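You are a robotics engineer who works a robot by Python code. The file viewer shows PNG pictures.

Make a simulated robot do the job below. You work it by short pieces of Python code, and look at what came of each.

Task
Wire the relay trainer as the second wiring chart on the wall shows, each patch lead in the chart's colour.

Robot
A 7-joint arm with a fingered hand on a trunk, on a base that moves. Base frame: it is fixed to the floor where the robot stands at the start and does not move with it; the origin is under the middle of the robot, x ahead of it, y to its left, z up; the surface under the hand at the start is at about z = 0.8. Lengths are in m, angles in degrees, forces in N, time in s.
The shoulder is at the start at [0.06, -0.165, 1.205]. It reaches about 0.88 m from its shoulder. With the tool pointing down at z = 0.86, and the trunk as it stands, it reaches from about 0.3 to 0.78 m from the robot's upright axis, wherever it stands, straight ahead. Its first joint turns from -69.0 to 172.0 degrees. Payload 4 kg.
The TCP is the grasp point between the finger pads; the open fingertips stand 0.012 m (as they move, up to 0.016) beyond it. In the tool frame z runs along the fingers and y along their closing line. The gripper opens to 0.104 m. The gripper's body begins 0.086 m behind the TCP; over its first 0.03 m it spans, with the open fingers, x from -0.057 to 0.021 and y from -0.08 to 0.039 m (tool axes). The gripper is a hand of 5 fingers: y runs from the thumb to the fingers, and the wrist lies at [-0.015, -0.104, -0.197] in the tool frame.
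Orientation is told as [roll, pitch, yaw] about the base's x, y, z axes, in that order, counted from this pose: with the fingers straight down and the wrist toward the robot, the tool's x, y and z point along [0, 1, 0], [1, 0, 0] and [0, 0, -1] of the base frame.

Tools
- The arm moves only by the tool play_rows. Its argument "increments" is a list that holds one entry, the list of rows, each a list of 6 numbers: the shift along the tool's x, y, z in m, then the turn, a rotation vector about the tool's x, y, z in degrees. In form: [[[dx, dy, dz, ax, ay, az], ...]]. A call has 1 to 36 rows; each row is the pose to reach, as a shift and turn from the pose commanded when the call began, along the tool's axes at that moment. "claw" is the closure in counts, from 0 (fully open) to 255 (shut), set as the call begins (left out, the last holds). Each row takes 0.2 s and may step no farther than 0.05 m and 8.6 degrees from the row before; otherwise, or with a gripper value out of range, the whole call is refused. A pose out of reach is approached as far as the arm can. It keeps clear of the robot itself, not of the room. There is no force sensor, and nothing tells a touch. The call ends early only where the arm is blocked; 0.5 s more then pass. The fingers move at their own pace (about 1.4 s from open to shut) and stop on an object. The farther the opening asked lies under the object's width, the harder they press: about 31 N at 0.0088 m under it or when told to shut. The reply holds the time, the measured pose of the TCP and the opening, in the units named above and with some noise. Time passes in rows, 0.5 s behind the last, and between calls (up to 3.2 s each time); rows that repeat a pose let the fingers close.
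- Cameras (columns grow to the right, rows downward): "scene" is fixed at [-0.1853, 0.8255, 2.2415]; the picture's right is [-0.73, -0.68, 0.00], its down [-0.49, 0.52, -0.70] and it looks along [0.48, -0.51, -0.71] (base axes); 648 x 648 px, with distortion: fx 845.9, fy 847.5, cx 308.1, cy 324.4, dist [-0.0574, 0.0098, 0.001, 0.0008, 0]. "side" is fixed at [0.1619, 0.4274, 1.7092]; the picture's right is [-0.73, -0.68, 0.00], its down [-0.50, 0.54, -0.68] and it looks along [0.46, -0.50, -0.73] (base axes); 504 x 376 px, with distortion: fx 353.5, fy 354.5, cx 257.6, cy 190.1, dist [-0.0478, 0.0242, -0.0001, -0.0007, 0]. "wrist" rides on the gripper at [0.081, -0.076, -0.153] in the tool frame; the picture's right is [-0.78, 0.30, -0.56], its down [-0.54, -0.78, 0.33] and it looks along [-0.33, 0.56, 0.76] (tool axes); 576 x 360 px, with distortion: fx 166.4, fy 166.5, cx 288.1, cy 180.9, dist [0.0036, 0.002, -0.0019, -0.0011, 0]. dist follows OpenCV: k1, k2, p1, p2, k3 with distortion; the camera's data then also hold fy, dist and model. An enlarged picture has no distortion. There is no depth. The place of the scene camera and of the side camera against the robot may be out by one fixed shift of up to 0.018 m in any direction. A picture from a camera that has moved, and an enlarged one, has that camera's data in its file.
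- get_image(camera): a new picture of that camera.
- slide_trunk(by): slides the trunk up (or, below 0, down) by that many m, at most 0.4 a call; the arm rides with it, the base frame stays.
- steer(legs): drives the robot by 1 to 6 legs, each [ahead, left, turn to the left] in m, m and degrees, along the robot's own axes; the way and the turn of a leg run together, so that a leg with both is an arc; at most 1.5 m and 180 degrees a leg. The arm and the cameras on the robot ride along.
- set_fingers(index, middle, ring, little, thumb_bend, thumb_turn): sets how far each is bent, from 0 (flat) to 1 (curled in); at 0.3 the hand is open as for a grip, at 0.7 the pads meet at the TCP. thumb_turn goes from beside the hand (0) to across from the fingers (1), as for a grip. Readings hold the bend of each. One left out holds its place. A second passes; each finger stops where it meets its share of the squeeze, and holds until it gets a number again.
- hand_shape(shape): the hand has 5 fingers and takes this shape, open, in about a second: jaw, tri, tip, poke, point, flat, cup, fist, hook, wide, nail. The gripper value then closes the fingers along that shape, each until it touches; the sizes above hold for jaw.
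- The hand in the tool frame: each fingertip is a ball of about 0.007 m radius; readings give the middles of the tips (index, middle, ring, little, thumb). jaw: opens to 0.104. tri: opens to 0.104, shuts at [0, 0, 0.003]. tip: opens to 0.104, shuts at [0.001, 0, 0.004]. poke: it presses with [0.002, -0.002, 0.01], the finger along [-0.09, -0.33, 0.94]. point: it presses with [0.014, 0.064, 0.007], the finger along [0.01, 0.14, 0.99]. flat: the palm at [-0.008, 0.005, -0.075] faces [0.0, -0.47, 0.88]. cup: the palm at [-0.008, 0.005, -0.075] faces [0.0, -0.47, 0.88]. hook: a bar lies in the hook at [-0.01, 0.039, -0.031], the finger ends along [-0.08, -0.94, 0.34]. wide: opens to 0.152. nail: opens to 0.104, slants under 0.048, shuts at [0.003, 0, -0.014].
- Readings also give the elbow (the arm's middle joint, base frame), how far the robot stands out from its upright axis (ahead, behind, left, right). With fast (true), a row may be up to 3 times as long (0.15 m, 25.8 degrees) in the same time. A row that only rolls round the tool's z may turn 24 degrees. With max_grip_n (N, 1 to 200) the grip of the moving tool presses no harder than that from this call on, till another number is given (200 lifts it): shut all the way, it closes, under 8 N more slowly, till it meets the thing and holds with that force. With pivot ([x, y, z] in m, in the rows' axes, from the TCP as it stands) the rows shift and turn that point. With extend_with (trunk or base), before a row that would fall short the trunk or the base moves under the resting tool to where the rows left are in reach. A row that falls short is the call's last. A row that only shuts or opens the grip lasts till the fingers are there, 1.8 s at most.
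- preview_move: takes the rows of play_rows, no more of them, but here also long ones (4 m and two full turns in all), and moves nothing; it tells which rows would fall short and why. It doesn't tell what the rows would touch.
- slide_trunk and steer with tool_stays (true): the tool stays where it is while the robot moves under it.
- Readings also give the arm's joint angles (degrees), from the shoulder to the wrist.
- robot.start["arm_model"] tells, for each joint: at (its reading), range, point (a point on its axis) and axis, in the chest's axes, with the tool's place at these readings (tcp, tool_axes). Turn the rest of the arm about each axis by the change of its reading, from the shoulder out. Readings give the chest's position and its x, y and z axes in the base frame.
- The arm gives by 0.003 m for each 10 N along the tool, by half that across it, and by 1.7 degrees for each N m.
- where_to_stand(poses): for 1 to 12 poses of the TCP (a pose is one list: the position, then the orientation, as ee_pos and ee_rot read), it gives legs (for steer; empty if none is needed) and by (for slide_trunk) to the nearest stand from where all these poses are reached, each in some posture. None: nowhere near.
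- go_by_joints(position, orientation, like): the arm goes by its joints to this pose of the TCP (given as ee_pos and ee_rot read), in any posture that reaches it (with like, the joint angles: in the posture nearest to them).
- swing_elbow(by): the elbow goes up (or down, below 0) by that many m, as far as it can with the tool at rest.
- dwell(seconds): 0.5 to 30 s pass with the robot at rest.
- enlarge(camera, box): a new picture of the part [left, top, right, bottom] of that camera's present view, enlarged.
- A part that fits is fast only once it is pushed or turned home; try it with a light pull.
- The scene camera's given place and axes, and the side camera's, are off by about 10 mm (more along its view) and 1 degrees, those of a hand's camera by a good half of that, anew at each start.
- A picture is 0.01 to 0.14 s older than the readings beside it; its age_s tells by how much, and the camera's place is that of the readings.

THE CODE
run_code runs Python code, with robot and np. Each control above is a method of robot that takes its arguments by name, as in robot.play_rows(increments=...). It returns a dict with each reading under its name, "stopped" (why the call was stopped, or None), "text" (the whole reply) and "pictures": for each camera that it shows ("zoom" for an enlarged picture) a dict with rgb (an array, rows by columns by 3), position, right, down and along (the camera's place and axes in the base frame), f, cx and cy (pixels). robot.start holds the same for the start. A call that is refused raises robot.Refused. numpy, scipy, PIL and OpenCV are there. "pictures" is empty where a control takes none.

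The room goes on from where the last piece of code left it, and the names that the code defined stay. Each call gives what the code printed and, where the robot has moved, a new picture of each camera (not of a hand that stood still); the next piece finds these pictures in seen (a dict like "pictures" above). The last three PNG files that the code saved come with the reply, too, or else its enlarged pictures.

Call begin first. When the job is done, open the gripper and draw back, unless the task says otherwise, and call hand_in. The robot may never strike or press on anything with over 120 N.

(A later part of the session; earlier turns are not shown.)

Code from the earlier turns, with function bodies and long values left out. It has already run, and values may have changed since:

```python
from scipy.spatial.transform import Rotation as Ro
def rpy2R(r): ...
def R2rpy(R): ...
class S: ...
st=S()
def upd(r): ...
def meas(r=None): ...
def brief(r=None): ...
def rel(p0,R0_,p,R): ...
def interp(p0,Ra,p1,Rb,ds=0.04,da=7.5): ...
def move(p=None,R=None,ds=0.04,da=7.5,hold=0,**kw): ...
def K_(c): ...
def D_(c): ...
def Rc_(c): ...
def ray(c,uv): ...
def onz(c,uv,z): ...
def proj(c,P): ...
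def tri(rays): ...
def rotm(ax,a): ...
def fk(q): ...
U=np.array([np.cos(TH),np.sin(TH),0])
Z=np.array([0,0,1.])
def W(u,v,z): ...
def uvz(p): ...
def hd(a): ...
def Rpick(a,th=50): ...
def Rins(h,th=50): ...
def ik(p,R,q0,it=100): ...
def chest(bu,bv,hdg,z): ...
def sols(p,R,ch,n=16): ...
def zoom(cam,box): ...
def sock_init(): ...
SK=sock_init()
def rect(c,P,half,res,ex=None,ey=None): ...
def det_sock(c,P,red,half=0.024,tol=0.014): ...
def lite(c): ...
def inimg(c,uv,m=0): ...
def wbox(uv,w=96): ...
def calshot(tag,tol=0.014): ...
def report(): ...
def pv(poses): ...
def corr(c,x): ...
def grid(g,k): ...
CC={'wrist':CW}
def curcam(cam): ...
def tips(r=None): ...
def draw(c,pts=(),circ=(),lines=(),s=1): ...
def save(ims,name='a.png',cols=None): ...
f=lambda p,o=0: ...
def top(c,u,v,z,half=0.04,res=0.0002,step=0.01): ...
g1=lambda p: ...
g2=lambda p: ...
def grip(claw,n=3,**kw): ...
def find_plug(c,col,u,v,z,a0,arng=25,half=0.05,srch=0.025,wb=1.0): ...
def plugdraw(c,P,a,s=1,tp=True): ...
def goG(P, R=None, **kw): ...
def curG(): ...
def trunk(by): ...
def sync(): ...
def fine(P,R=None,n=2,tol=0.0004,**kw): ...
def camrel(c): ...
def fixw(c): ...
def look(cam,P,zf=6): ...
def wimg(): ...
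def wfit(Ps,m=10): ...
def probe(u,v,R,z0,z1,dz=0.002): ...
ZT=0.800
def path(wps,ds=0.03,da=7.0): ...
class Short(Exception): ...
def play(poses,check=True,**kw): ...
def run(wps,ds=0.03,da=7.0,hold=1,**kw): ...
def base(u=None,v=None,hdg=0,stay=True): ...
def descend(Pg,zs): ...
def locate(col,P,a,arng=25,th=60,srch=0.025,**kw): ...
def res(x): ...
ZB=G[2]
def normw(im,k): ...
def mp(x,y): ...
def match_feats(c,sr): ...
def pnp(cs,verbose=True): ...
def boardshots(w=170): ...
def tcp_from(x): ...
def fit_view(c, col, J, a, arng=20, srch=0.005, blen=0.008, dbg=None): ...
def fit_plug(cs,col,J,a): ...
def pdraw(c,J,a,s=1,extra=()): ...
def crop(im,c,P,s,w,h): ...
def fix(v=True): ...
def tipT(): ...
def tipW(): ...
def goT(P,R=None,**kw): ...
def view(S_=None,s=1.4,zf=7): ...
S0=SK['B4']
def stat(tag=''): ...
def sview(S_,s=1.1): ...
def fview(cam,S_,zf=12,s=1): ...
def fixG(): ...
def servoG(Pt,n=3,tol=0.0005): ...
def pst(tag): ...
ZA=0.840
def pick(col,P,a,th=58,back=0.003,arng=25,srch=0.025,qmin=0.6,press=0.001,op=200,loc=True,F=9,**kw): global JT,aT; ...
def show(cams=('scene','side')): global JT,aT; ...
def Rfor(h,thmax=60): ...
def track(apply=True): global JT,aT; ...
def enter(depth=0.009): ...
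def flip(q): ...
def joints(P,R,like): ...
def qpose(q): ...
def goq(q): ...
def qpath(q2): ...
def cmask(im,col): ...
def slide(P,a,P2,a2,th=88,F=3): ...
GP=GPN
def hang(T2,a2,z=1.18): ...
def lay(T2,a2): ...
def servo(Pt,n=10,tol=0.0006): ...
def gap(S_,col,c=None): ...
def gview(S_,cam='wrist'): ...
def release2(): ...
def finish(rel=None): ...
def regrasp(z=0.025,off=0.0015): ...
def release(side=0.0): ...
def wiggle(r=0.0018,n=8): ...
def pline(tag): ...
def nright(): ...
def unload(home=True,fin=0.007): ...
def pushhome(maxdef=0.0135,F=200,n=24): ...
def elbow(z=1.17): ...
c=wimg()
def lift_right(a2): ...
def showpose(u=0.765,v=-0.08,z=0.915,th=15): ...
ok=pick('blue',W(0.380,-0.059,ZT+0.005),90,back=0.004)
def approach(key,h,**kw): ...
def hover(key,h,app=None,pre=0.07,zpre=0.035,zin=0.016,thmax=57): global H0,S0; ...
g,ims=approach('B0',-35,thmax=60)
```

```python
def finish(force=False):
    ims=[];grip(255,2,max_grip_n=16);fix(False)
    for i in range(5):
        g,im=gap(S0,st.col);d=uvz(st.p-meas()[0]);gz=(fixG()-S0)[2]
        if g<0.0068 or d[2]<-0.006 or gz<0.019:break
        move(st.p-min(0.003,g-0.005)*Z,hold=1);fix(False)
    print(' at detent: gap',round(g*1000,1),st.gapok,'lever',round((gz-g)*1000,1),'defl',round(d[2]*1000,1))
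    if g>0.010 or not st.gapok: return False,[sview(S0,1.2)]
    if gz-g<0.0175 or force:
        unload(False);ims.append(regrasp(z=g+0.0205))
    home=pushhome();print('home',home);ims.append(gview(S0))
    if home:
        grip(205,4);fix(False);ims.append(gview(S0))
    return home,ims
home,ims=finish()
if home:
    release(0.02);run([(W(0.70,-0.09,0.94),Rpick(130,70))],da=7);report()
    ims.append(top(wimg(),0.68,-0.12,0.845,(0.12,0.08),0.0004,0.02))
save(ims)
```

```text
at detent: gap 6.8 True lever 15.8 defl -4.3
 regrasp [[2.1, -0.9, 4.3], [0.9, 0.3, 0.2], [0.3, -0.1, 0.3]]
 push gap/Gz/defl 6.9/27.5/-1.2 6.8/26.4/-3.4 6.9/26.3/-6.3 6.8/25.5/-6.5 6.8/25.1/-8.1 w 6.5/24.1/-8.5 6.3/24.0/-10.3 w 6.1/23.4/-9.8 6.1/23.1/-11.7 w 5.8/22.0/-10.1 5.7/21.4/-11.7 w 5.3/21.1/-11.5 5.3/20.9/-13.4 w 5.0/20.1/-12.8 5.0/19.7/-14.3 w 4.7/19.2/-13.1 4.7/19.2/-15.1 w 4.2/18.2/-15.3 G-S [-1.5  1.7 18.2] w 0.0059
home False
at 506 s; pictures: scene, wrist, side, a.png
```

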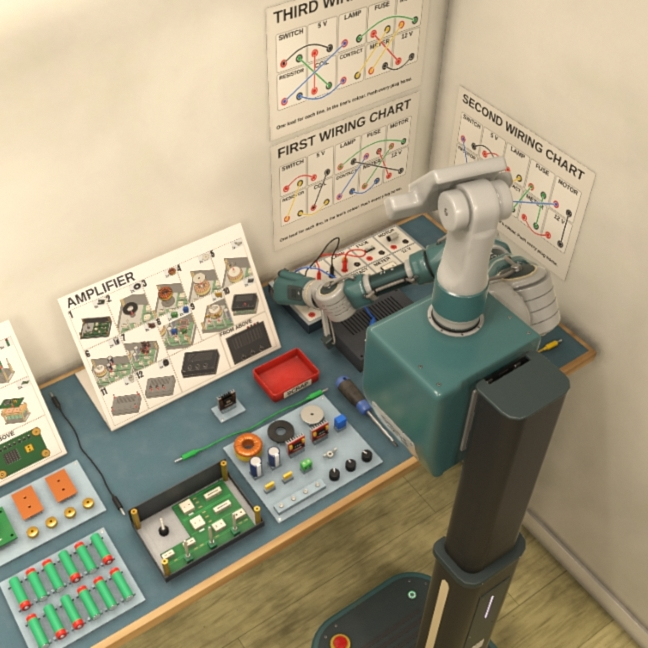

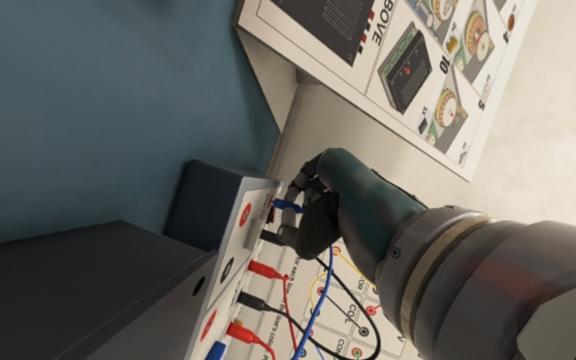

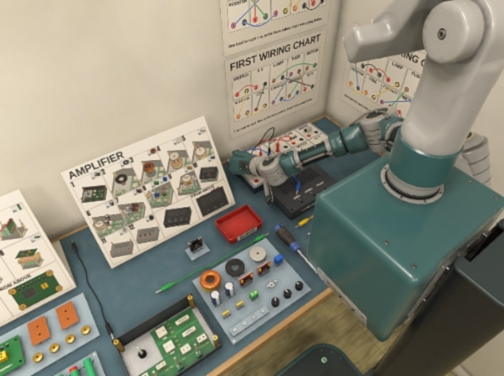

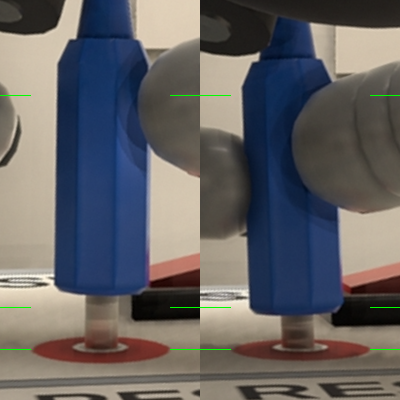

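```python
def lean(col):
    c=corr(look('wrist',S0+0.016*Z,7),st.x);n=nright();im,Gd=rect(c,S0+0.02*Z,(0.012,0.022),0.0001,n,-Z);m=cmask(im,col);t=(Gd[0]-S0)@n;z=(Gd[:,0]-S0)@Z
    out=[]
    for z0 in np.arange(0.006,0.036,0.003):
        pl=m[(z>z0)&(z<z0+0.002)].mean(0);w=pl.sum()*0.1
        if 10<w<12.3: out.append((round(z0*1000),round(float((pl*t).sum()/pl.sum()*1000),1)))
    return out
def tipsdz():
    T=np.array(st.last['fingertips']);p,R=meas();return round(float((R@(T[4]-T[0]))[2]*1000),1)
print('now',tipsdz(),lean('blue'))
grip(212,3);g0=curG()
Rr=Ro.from_rotvec(np.radians(8)*hd(H0)).as_matrix()@st.R;print('thumb lower?',(Rr@[0,-1,0])[2],'cam z',(g0+Rr@(np.array([0.0807,-0.0823,-0.1648])-GP))[2])
run([(g0+0.006*Z,Rr)],da=3)
ims=[regrasp(z=0.0042+0.0215,off=0.002)];print('closed',tipsdz(),lean('blue'))
for i in range(7):
    move(st.p-0.002*Z,hold=1,check=False);g,d=pline('push');print('   ',tipsdz(),lean('blue'))
    if i%2:ims.append(gview(S0))
    if g<0.0015 or d[2]<-0.011:break
ims.append(gview(S0));save(ims)
```

```text
now 5.0 [(6, -0.4), (9, -0.6), (12, -0.8), (15, -0.9)]
thumb lower? -0.1071551394161652 cam z 0.8555378879250681
 regrasp [[0.4, -0.6, -3.1], [0.0, 0.1, -0.2]]
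closed -1.2 [(6, -0.5), (9, -0.6), (12, -0.6), (15, -0.6), (18, -0.6)]
push gap 4.6 True G-S [-1.5  0.7 25.8] defl [ 2.   1.  -4.3] 0.0053
    0.6 [(6, 0.2), (9, 0.2), (12, 0.3), (15, 0.3), (18, 0.4)]
push gap 4.6 True G-S [-1.6  0.5 25.6] defl [ 2.   1.2 -6.2] 0.0048
    1.0 [(6, 0.2), (9, 0.2), (12, 0.3), (15, 0.3), (18, 0.4)]
push gap 4.5 True G-S [-1.5  0.4 24.8] defl [ 0.5  0.8 -8.1] 0.0047
    1.7 [(6, 0.2), (9, 0.2), (12, 0.3), (15, 0.3), (18, 0.3)]
push gap 4.2 True G-S [-1.4  0.9 23.9] defl [ 1.8  1.6 -9.4] 0.0047
    1.7 [(6, 0.0), (9, -0.0), (12, -0.0), (15, 0.0), (18, -0.1)]
push gap 4.0 True G-S [-1.6  1.2 23.2] defl [ 1.9 -0.  -9.2] 0.0043
    1.6 [(6, -0.2), (9, -0.2), (12, -0.2), (15, -0.2), (18, -0.4)]
push gap 0.2 True G-S [-1.   1.1 19. ] defl [ 1.5  0.7 -6.6] 0.0042
    1.6 [(6, -0.2), (9, -0.2), (12, -0.2)]
at 515 s; pictures: scene, wrist, side, a.png
```

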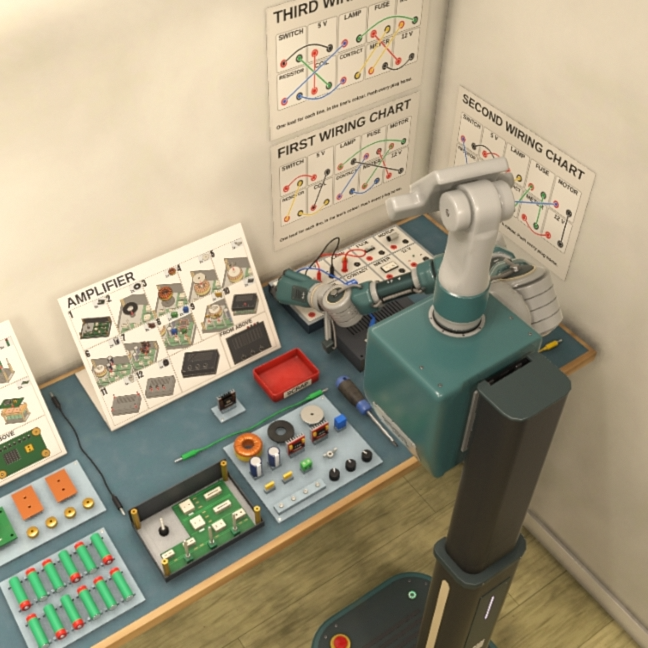

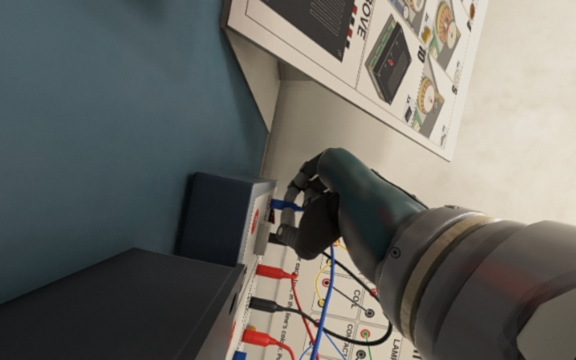

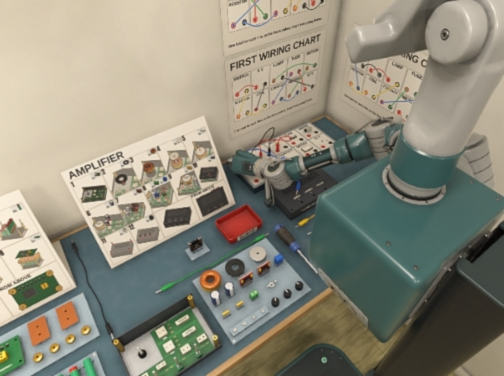

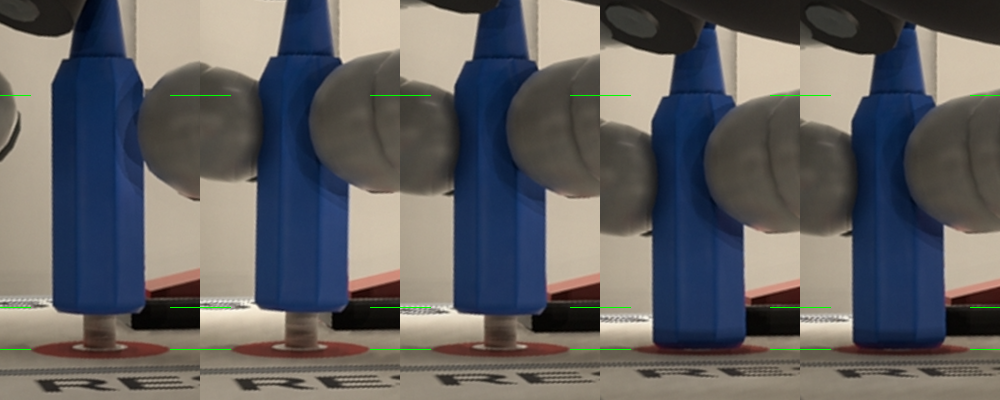

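```python
def finish(th=55,roll=7):
    ims=[];grip(255,2,max_grip_n=14);fix(False)
    for i in range(5):
        g,im=gap(S0,st.col);d=uvz(st.p-meas()[0]);gz=(fixG()-S0)[2]
        if g<0.0062 or d[2]<-0.0065 or gz<0.019:break
        move(st.p-min(0.003,g-0.004)*Z,hold=1);fix(False)
    print(' at detent: gap',round(g*1000,1),st.gapok,'lever',round((gz-g)*1000,1),'defl',round(d[2]*1000,1))
    if g>0.0095 or not st.gapok: return False,[sview(S0,1.2)]
    return seat(g,th,roll)
def seat(g,th=55,roll=7,unl=True):
    if unl: unload(False)
    grip(212,3);Rr=Ro.from_rotvec(np.radians(roll)*hd(H0)).as_matrix()@Rins(H0,th)
    run([(curG()+max(0,g+0.0215-(fixG()-S0)[2])*Z,Rr)],da=3,ds=0.004)
    ims=[regrasp(z=g+0.0215,off=0.0025)]
    home=pushhome();print('home',home,'tips dz',tipsdz());ims.append(gview(S0))
    if home:
        grip(205,4);fix(False);ims.append(gview(S0))
    return home,ims
def pushhome(maxdef=0.0135,F=200,n=18):
    fix(False);home=False;log=[];wig=True
    for i in range(n):
        g,im=gap(S0,st.col);d=uvz(st.p-meas()[0]);gs=uvz(fixG()-S0)
        log.append('%.1f/%.1f/%.1f%s'%(g*1000,gs[2]*1000,d[2]*1000,'' if st.gapok else '?'))
        if g<0.0015 and st.gapok: home=True;break
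        if gs[2]<0.0135 or (gs[2]-g<0.015 and st.gapok) or st.last['grip_width']<0.0003: break
        if d[2]<-0.0105 and not wig: wiggle(0.002);wig=True;log.append('w')
        elif d[2]<-maxdef: break
        else: move(st.p-(0.003 if d[2]>-0.006 else 0.002)*Z,hold=1,check=False);wig=False
        fix(False)
    print(' push gap/Gz/defl',' '.join(log),'G-S',(gs*1000).round(1),'w',st.last['grip_width'])
    unload(home);return home
unload();grip(205,4);fix(False);ims=[gview(S0)]
release(0.02);run([(W(0.70,-0.09,0.94),Rpick(130,70))],da=7);report()
ims.append(top(wimg(),0.68,-0.12,0.845,(0.12,0.08),0.0004,0.02));save(ims)
```

```text
uvz [ 0.6979 -0.0896  0.9255] cam [ 0.6239 -0.121   1.0966] wrist [ 0.6701 -0.2197  1.1048] elbow [ 0.4046 -0.3614  1.2172] q [69.6, 62.4, -92.3, 92.8, 113.3, -38.3, -21.9] w 0.0206
at 524 s; pictures: scene, wrist, side, a.png
```

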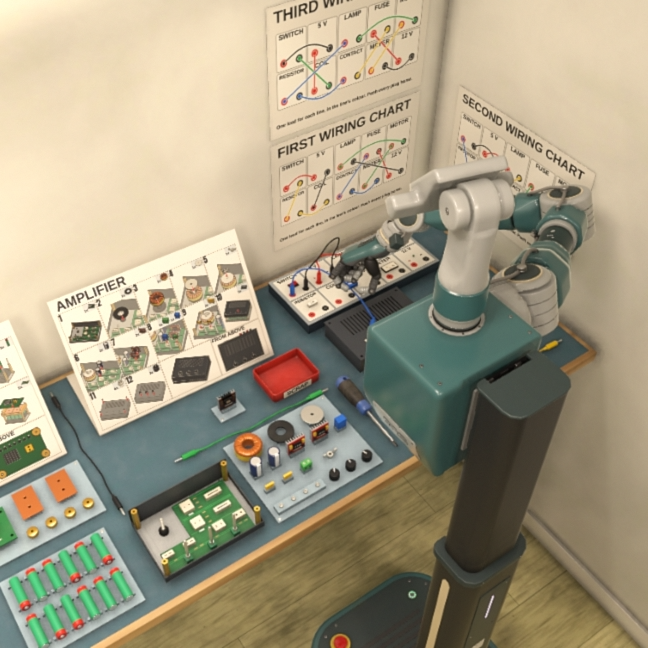

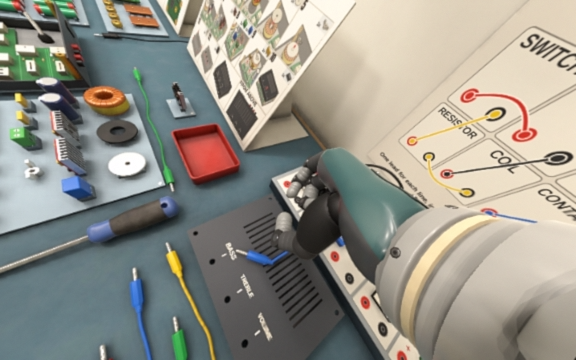

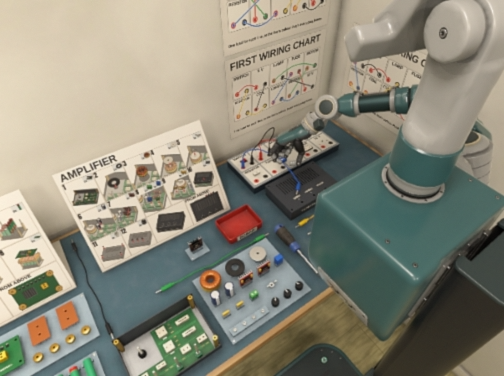

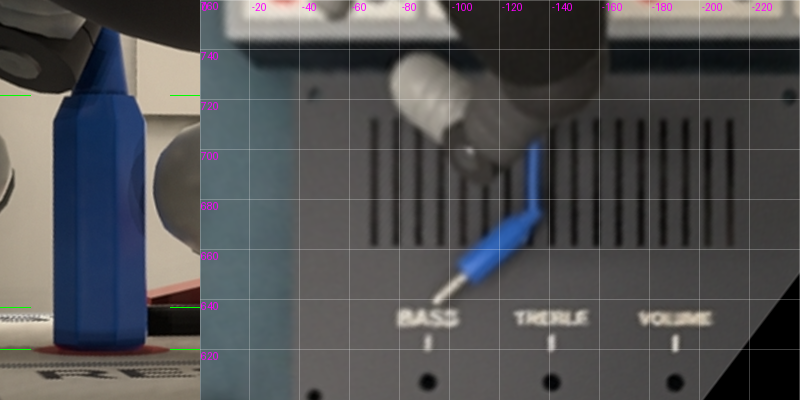

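```python
s0=corr(robot.start['pictures']['scene'],CC['scene']);s1=corr(robot.get_image(camera='scene')['pictures']['scene'],CC['scene'])
HS=np.array([[0.005,0.035,-0.016,0.008],[0.008,0.051,-0.035,0.009],[0.011,0.033,-0.078,0.011],[-0.01,0.034,-0.029,0.009],[-0.01,0.03,-0.08,0.012],[-0.027,0.03,-0.034,0.009],[-0.043,0.012,-0.046,0.009],[-0.045,0.018,-0.085,0.012],[0.003,-0.039,-0.02,0.009],[0.003,-0.047,-0.053,0.012],[0.003,-0.03,-0.09,0.016],[-0.017,-0.02,-0.11,0.04],[-0.015,-0.07,-0.153,0.046],[-0.015,-0.104,-0.197,0.062],[0.084,-0.087,-0.171,0.02],[0.003,0,-0.012,0.012]])
SIGNV=[0.075,0.54]
def clear(p,R):
    Q=uvz(p+HS[:,:3]@R.T);r=HS[:,3];out={}
    nf=np.array([-0.874,0.486]);df=(Q[:,[0,2]]-[0.748,0.80])@nf
    for nm,(v0,v1) in [('sign',SIGNV),('sign2',(0.585,1.0))]:
        dv=np.maximum(v0-Q[:,1],Q[:,1]-v1);D=np.stack([df,dv,Q[:,2]-1.075],1)
        out[nm]=(np.linalg.norm(np.maximum(D,0),axis=1)+np.minimum(D.max(1),0)-r).min()
    out['rwall']=(Q[:,1]+0.525-r).min();out['bwall']=(0.96-Q[:,0]-r).min()
    D=np.stack([np.maximum(0.592-Q[:,0],Q[:,0]-0.731),np.maximum(-0.246-Q[:,1],Q[:,1]+0.038),Q[:,2]-0.840],1)[-2:-1]
    out['cam-amp']=(np.linalg.norm(np.maximum(D,0),axis=1)+np.minimum(D.max(1),0)-r[-2:-1]).min()+0.008
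    return out
_run=run
def run(wps,ds=0.03,da=7.0,hold=1,**kw):
    for p,R in path(wps,0.015,5):
        cl=clear(p,R);k=min(cl,key=cl.get)
        if cl[k]<0.008: print('CLEARANCE',k,round(cl[k],3),uvz(p));raise Short()
    return _run(wps,ds,da,hold,**kw)
save([top(s0,0.77,0.28,0.80,(0.28,0.06),0.0007,0.02),top(s1,0.77,0.28,0.80,(0.28,0.06),0.0007,0.02)],cols=1)
```

```text
at 524 s; pictures: a.png
```

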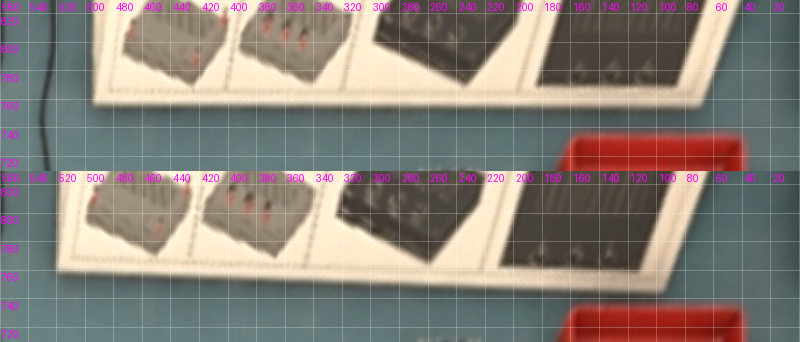

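```python
SIGNV[:]=[0.088,0.535]
ok=pick('blue',W(0.659,-0.116,ZA+0.005),130,back=0.004);ims=st.ims
if ok:
    run([(W(0.69,-0.11,0.885),None),(W(0.76,-0.08,0.915),Rins(0,15))],da=6,hold=2);report();ims+=show()
save(ims,cols=3)
```

```text
plug [ 0.6596 -0.1184  0.845 ] 131.0 0.91
relook [0.0011 0.0006 0.    ] 132.0 0.92
down: tips over axis [3.7924 4.5188]
widths 0.0055 0.0046 0.0034
uvz [ 0.7691 -0.0789  0.9037] cam [ 0.6511 -0.1555  1.03  ] wrist [ 0.7323 -0.1834  1.0976] elbow [ 0.452  -0.3193  1.1898] q [65.9, 50.5, -84.2, 79.8, 110.9, -48.0, -82.2] w 0.0027
pnp n 17 / 17 med 0.14 dt mm [-2.3  0.4  0.1] dr [0.15 0.19 0.1 ] sd mm [0.55 0.39 0.25]
fit q [1.6, 1.46, 1.5] res mm [0.15 0.18 0.27] ang res [ 0. -0.  0.]
JT [ 0.0163 -0.0011 -0.0001] theta 60.6 yaw -1.6 lever 18.5 off [-2.8 -0.1  5. ] w 0.0027
at 536 s; pictures: scene, wrist, side, a.png
```

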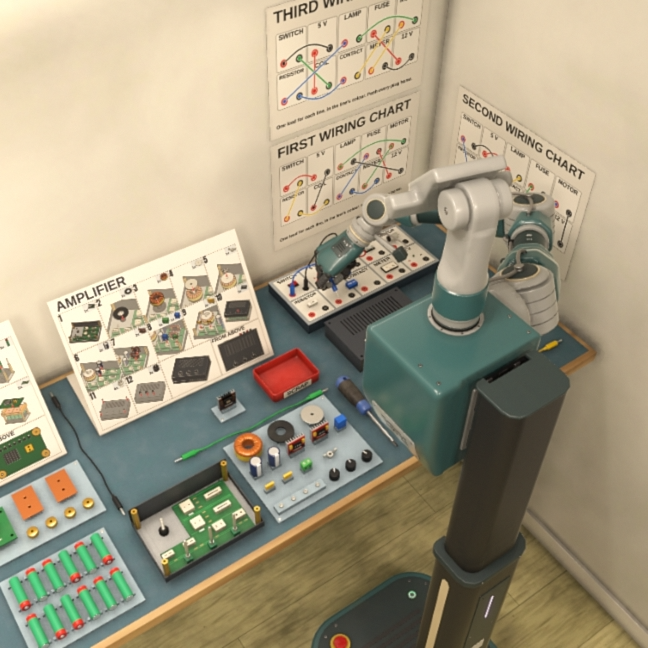

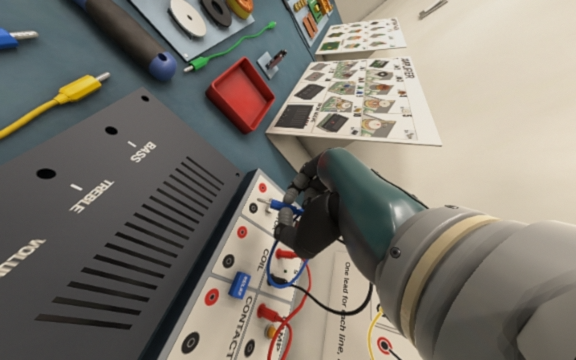

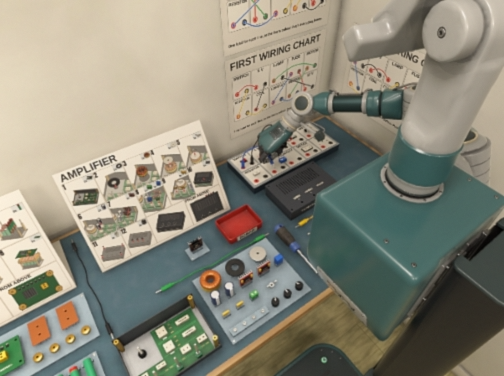

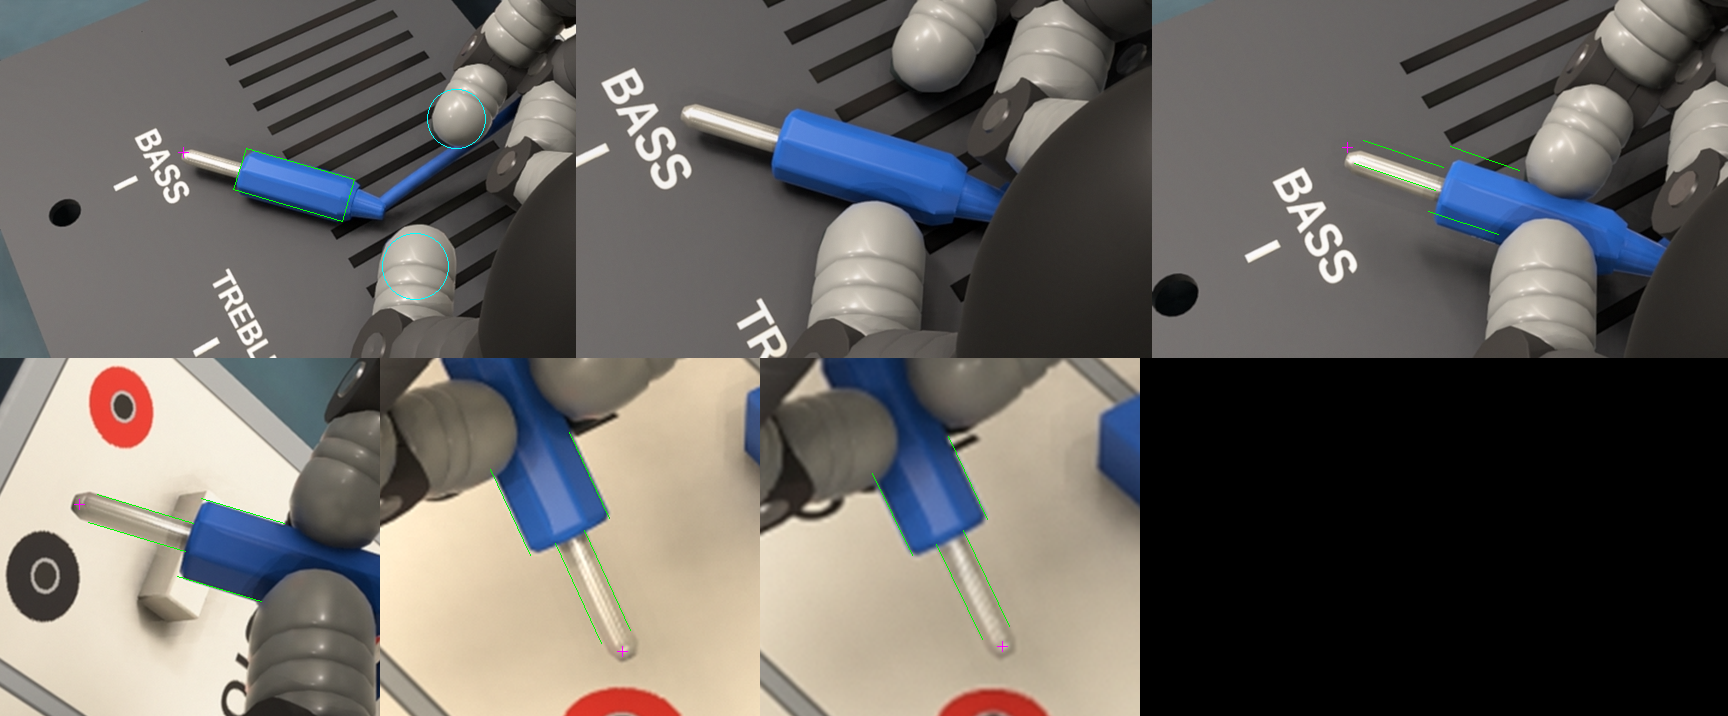

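```python
g,ims=approach('F1',-62,pre=0.035,zpre=0.03);ims=[i.resize((576,358)) for i in ims]
if g<0.0135:
    home,im2=finish();ims+=im2
save(ims)
```

```text
uvz [ 0.7793 -0.0748  0.873 ] cam [0.631  0.0418 0.8863] wrist [0.6107 0.0134 0.9898] elbow [ 0.452  -0.2467  1.0823] q [46.3, 35.2, -82.4, 95.0, -15.1, -76.8, 32.8] w 0.0023
pnp n 43 / 43 med 0.12 dt mm [-2.9 -1.3 -0.9] dr [0.2  0.25 0.04] sd mm [0.17 0.11 0.17]
track q 1.56 pitch,yaw [3.3 0.3] ty,tn,slip mm [-0.2  0.2 -0.1]
pnp n 43 / 43 med 0.11 dt mm [-2.9 -1.3 -0.9] dr [0.2  0.25 0.04] sd mm [0.17 0.11 0.17]
 servo [[0.3, -4.7, -4.1], [-0.3, 0.9, -2.3]]
pnp n 43 / 43 med 0.08 dt mm [-2.9 -1.8 -0.2] dr [0.13 0.25 0.02] sd mm [0.16 0.11 0.16]
 servo [[-0.3, 0.9, -3.3], [-0.1, -0.5, -0.0]]
entered: gap 6.8 G-S [-1.9  6.1 25.4] cmd-meas [-2.1 -1.  -2. ] 0.0028
 at detent: gap 5.9 True lever 11.4 defl -4.2
 regrasp [[-0.6, -6.9, -2.2], [-0.2, -0.1, -0.4]]
 push gap/Gz/defl 5.5/28.2/-1.9 5.6/28.1/-4.8 5.0/26.9/-7.9 4.3/25.9/-7.2 4.1/25.1/-8.7 4.0/24.3/-11.0 w -0.7/20.3/-6.8 G-S [-0.4  3.1 20.3] w 0.002
home True tips dz 1.2
at 565 s; pictures: scene, wrist, side, a.png
```

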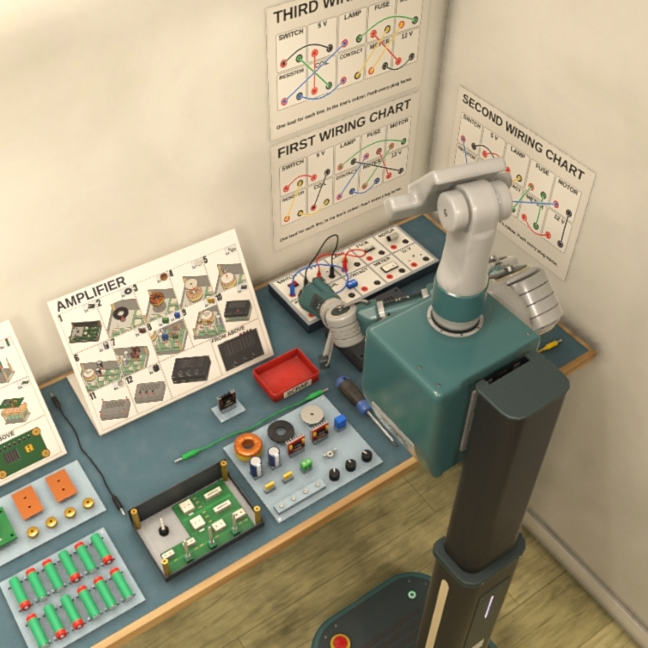

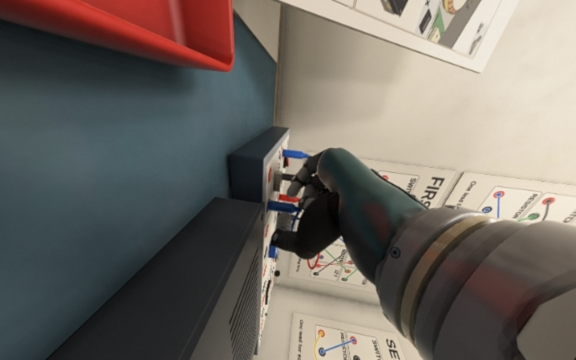

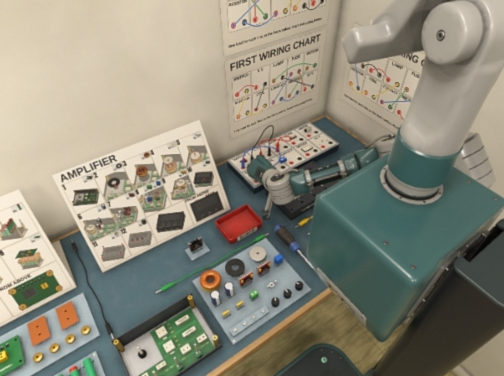

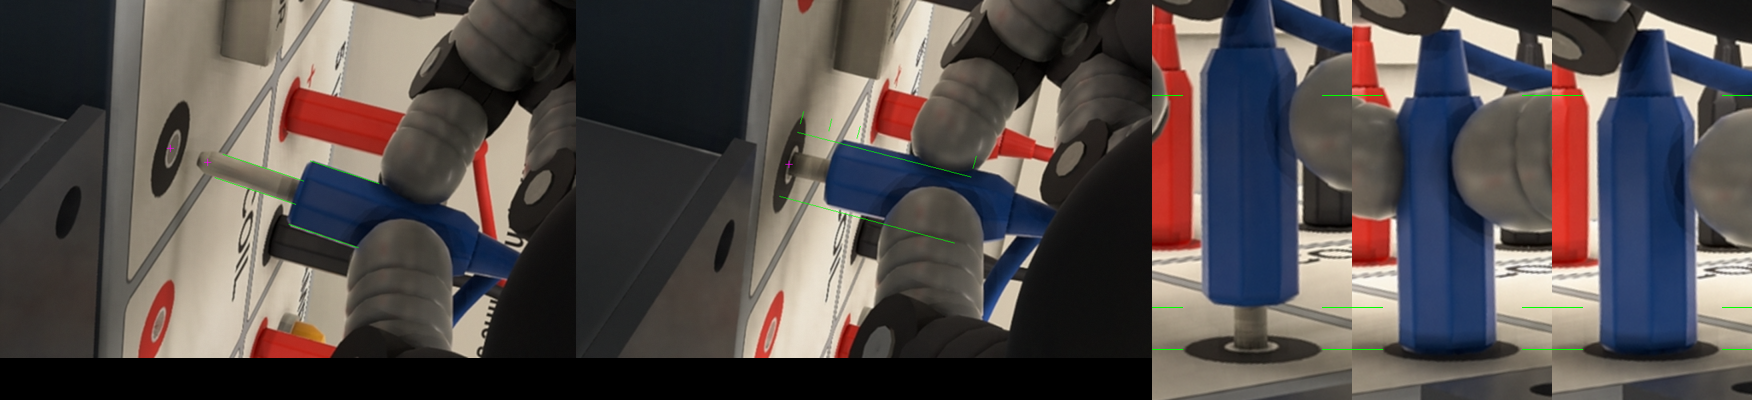

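```python
def finish(th=55,roll=7):
    fix(False)
    for i in range(4):
        g,im=gap(S0,st.col);d=uvz(st.p-meas()[0]);gz=(fixG()-S0)[2]
        if g<0.0078 or d[2]<-0.005 or gz<0.021:break
        move(st.p-min(0.003,g-0.005)*Z,hold=1);fix(False)
    print(' at detent: gap',round(g*1000,1),st.gapok,'lever',round((gz-g)*1000,1),'defl',round(d[2]*1000,1))
    if g>0.0105 or not st.gapok: return False,[sview(S0,1.2)]
    return seat(g,th,roll)
def release(side=0.0,up=False):
    g=curG();h=H0;y=hd(h+90)*side
    if up: run([(g-0.008*hd(h)+0.012*Z,None),(g-0.018*hd(h)+0.03*Z,None),(g-0.045*hd(h)+0.04*Z,None),(g-0.05*hd(h)-0.05*U+0.065*Z,Rins(h,42))],ds=0.01)
    else: run([(g-0.006*hd(h)+0.008*Z,None),(g-0.022*hd(h)+0.016*Z,None),(g-0.04*hd(h)-0.01*U+0.03*Z+y,None),(g-0.05*hd(h)-0.05*U+0.06*Z+y,Rins(h,42))],ds=0.012)
release()
run([(W(0.62,-0.12,0.95),Rpick(90,70))]);elbow(1.17)
im0=draw(look('scene',W(0.83,-0.12,0.88),5),s=0.55)
base(0.02,0.10,stay=False)
ok=pick('yellow',W(0.421,-0.139,ZT+0.005),90,back=0.004,press=0.0);ims=st.ims
if ok:
    lift_right(130);base(0.18,0.10,stay=False);elbow(1.2)
    im=hang((0.63,-0.13),130);lay((0.63,-0.13),130);showpose(0.75,-0.18);ims+=show()
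save(ims+[im0],cols=4)
```

```text
base [0.0142 0.0976] 0.0 None chest z 1.2816
plug [ 0.4229 -0.1409  0.805 ] 87.5 0.97
relook [ 0.0014 -0.0001  0.    ] 88.5 0.96
down: tips over axis [3.5643 4.4353]
widths 0.0065 0.0065 0.0053
base [0.1773 0.1014] 0.4 None chest z 1.2818
uvz [ 0.7537 -0.1799  0.9002] cam [ 0.6358 -0.2559  1.0269] wrist [ 0.717  -0.2837  1.0945] elbow [ 0.3953 -0.3079  1.102 ] q [37.2, 47.3, -32.9, 72.9, 90.9, -74.2, -92.2] w 0.0057
pnp n 22 / 22 med 0.11 dt mm [-1.2  1.3  0.7] dr [ 0.11  0.27 -0.11] sd mm [0.42 0.29 0.15]
fit q [1.51, 1.27, 1.15] res mm [0.08 0.16 0.1 ] ang res [-0.   0.2 -0.2]
JT [ 0.0189 -0.0027 -0.0029] theta 70.9 yaw -0.3 lever 18.7 off [-1.8 -2.1  5.1] w 0.0057
at 604 s; pictures: scene, wrist, side
```

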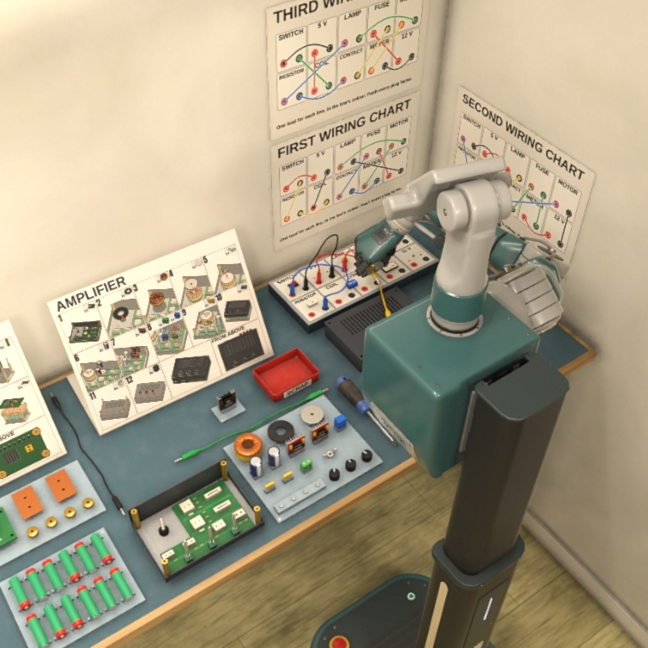

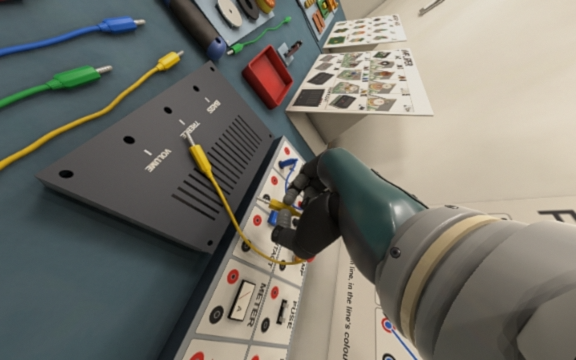

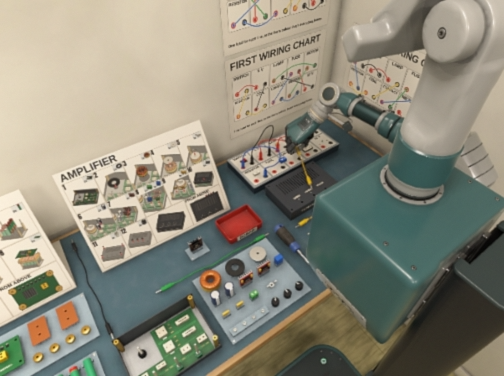

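```python
print(st.last['fingertips']);save(ims[-3:]+[im0])
```

```text
[[0.0038, 0.0057, -0.0134], [-0.0082, -0.0027, -0.0549], [-0.0247, -0.0058, -0.0627], [-0.0355, -0.0073, -0.0684], [0.0042, -0.0155, -0.0147]]
at 604 s; pictures: a.png
```

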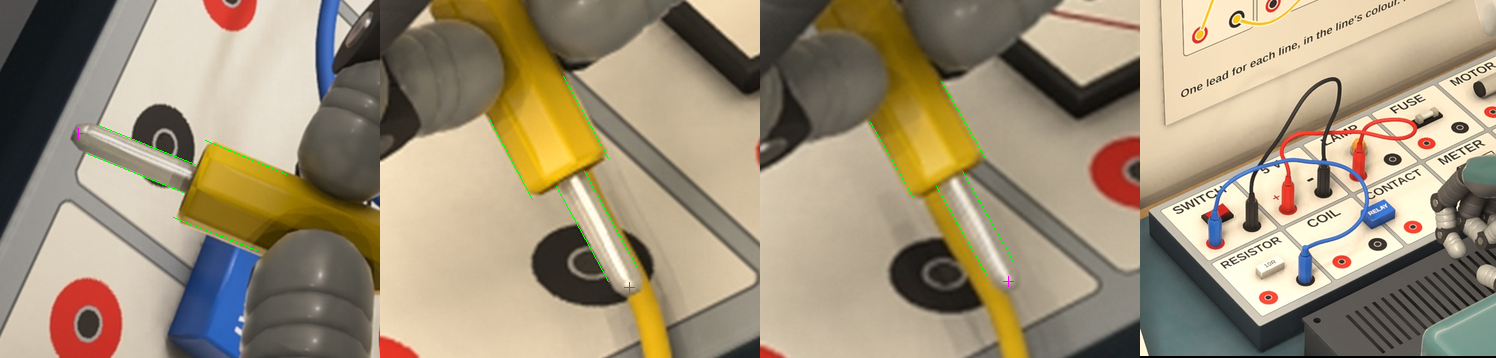

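```python
def doplug(key,h,via=None,rel=None,**kw):
    if via is not None: run([(W(*via),Rins((h+0)/2,35))],da=6)
    g,ims=approach(key,h,**kw);ims=[i.resize((576,358)) for i in ims];home=False
    if g<0.0135: home,im2=finish();ims+=im2
    st.ims=ims;save(ims);return home
home=doplug('F0',-48,via=(0.70,-0.10,0.92),pre=0.04,zpre=0.03,thmax=58)
```

```text
uvz [ 0.7866 -0.0404  0.8739] cam [0.6145 0.037  0.8862] wrist [0.6025 0.0077 0.9907] elbow [ 0.4857 -0.2509  1.1412] q [61.7, 36.0, -104.7, 96.3, -11.6, -67.9, 41.1] w 0.0052
pnp n 38 / 38 med 0.08 dt mm [-4.5 -2.7 -0.7] dr [0.16 0.32 0.06] sd mm [0.16 0.09 0.16]
track q 1.41 pitch,yaw [5.1 0.5] ty,tn,slip mm [ 0.2 -0.2  0.4]
pnp n 38 / 38 med 0.08 dt mm [-4.5 -2.7 -0.7] dr [0.16 0.32 0.06] sd mm [0.16 0.09 0.16]
 servo [[2.0, -4.5, -3.0], [0.2, 0.3, -0.3]]
pnp n 32 / 32 med 0.1 dt mm [-3.5 -2.  -0.6] dr [0.19 0.24 0.12] sd mm [0.17 0.1  0.17]
 servo [[0.2, 0.3, -1.3], [0.7, 0.6, -0.6], [0.5, 0.0, 0.3]]
entered: gap 11.0 G-S [-1.4  4.7 28.7] cmd-meas [-0.4  0.8 -1.8] 0.0034
 at detent: gap 7.7 True lever 18.4 defl -1.8
 regrasp [[0.6, -1.8, 0.7], [-0.3, -0.8, 0.3], [0.1, -0.6, -0.4], [0.1, -0.5, -0.6]]
 push gap/Gz/defl 7.5/30.2/-1.8 6.1/28.7/-3.0 5.3/27.3/-4.5 4.5/24.5/-4.5 2.7/21.6/-4.2 1.1/19.4/-4.3 G-S [-2.1  2.4 19.4] w 0.0052
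home True tips dz 1.4
at 633 s; pictures: scene, wrist, side, a.png
```

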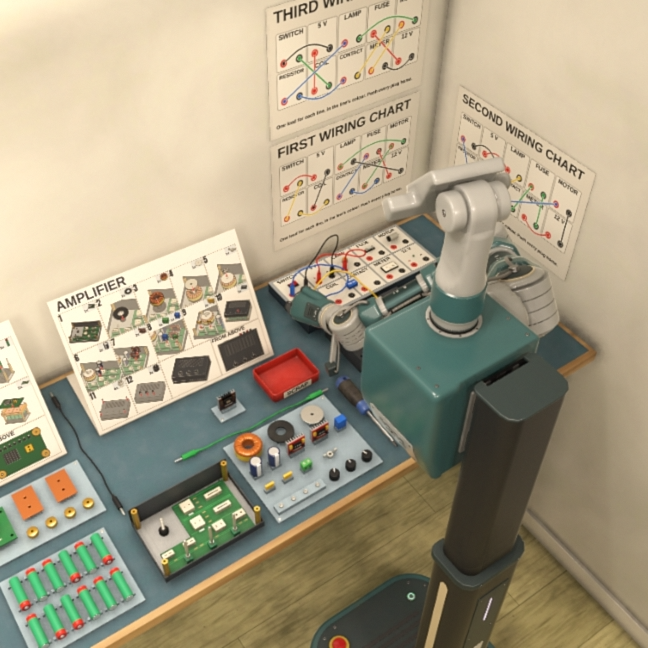

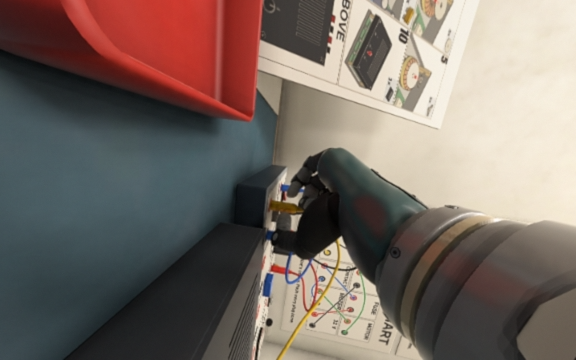

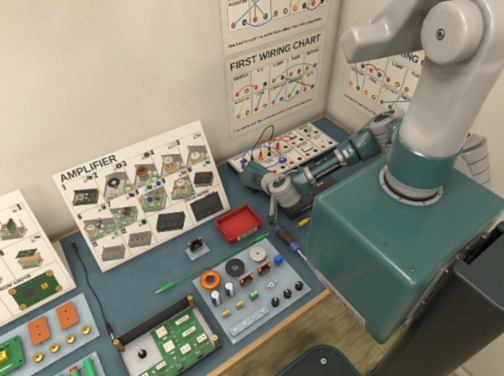

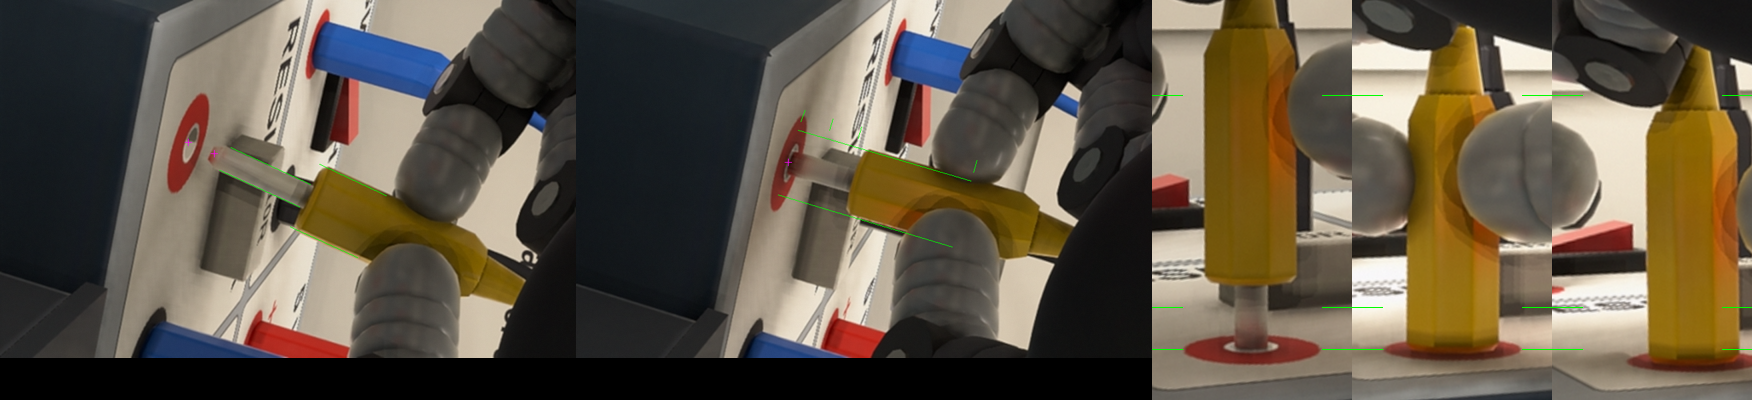

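```python
grip(255,4,max_grip_n=200);ims=[]
for dz in [0.002,0.002,-0.011]:
    move(st.p+dz*Z,hold=1,check=False);pline('t');ims.append(gview(S0))
unload();grip(205,4);fix();ims.append(gview(S0));save(ims)
```

```text
t gap 0.1 True G-S [-2.6  2.  19.7] defl [ 3.6  0.8 -0.1] 0.0031
t gap 0.1 True G-S [-3.   1.7 20. ] defl [3.8 1.2 1.7] 0.0026
t gap 0.6 True G-S [-4.2  2.3 19.1] defl [ 1.7  0.2 -8.3] 0.003
pnp n 5 / 5 med 0.06 dt mm [-1.6 -1.8 -2.4] dr [ 0.28 -0.1  -0.13] sd mm [0.45 0.43 0.94]
at 640 s; pictures: scene, wrist, side, a.png
```

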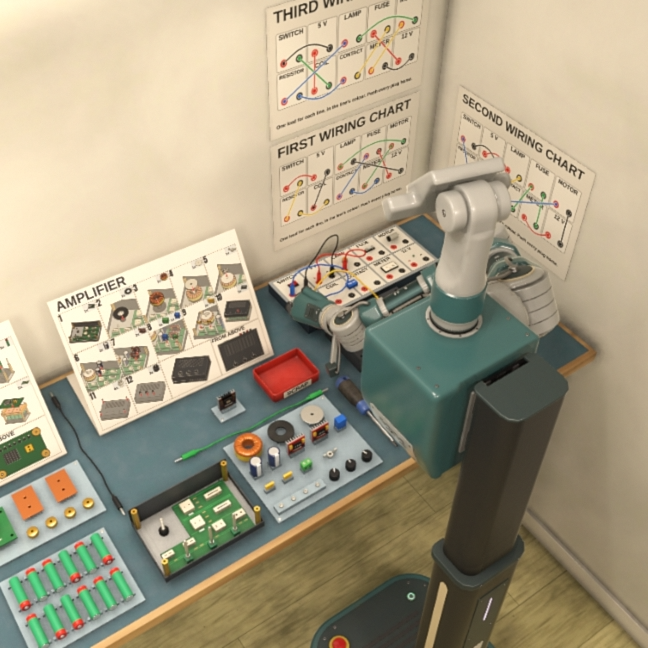

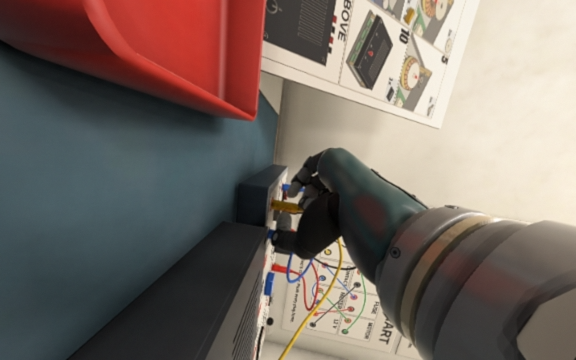

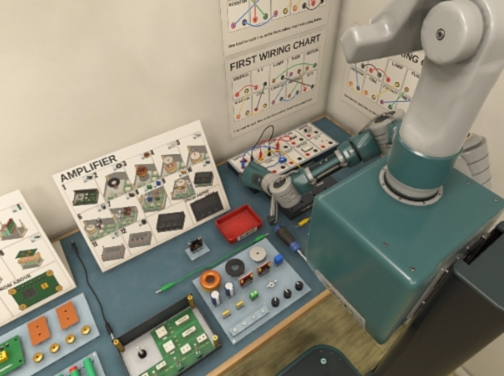

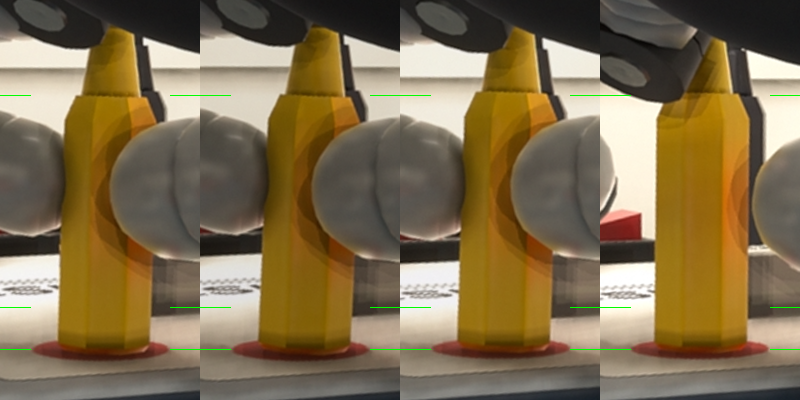

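```python
release();run([(W(0.69,-0.13,0.95),Rpick(130,70))],da=7);report()
def boardcheck():
    cs=[look('scene',W(0.82,-0.11,0.83),6),look('scene',W(0.82,-0.3,0.83),6)];d=[]
    for c in cs:
        for P,uv,q,nm in match_feats(c,14): d.append(np.r_[uvz(P)[1],uvz(onz(c,uv,ZB)-P)[:2]*1000])
    d=np.array(d);L=d[:,0]>-0.2
    print('board shift mm: left',np.median(d[L,1:],0).round(2),L.sum(),'right',np.median(d[~L,1:],0).round(2),(~L).sum())
boardcheck()
save([top(wimg(),0.68,-0.14,0.845,(0.12,0.08),0.0004,0.02),draw(look('scene',W(0.8,-0.12,0.88),5),s=0.8)])
```

```text
uvz [ 0.6888 -0.1285  0.9359] cam [ 0.6153 -0.1587  1.1075] wrist [ 0.6615 -0.2573  1.1162] elbow [ 0.3829 -0.3697  1.2359] q [70.8, 66.6, -92.9, 91.2, 119.0, -41.6, -29.4] w 0.0203
board shift mm: left [0.2  0.06] 21 right [0.23 0.07] 11
at 645 s; pictures: scene, wrist, side, a.png
```

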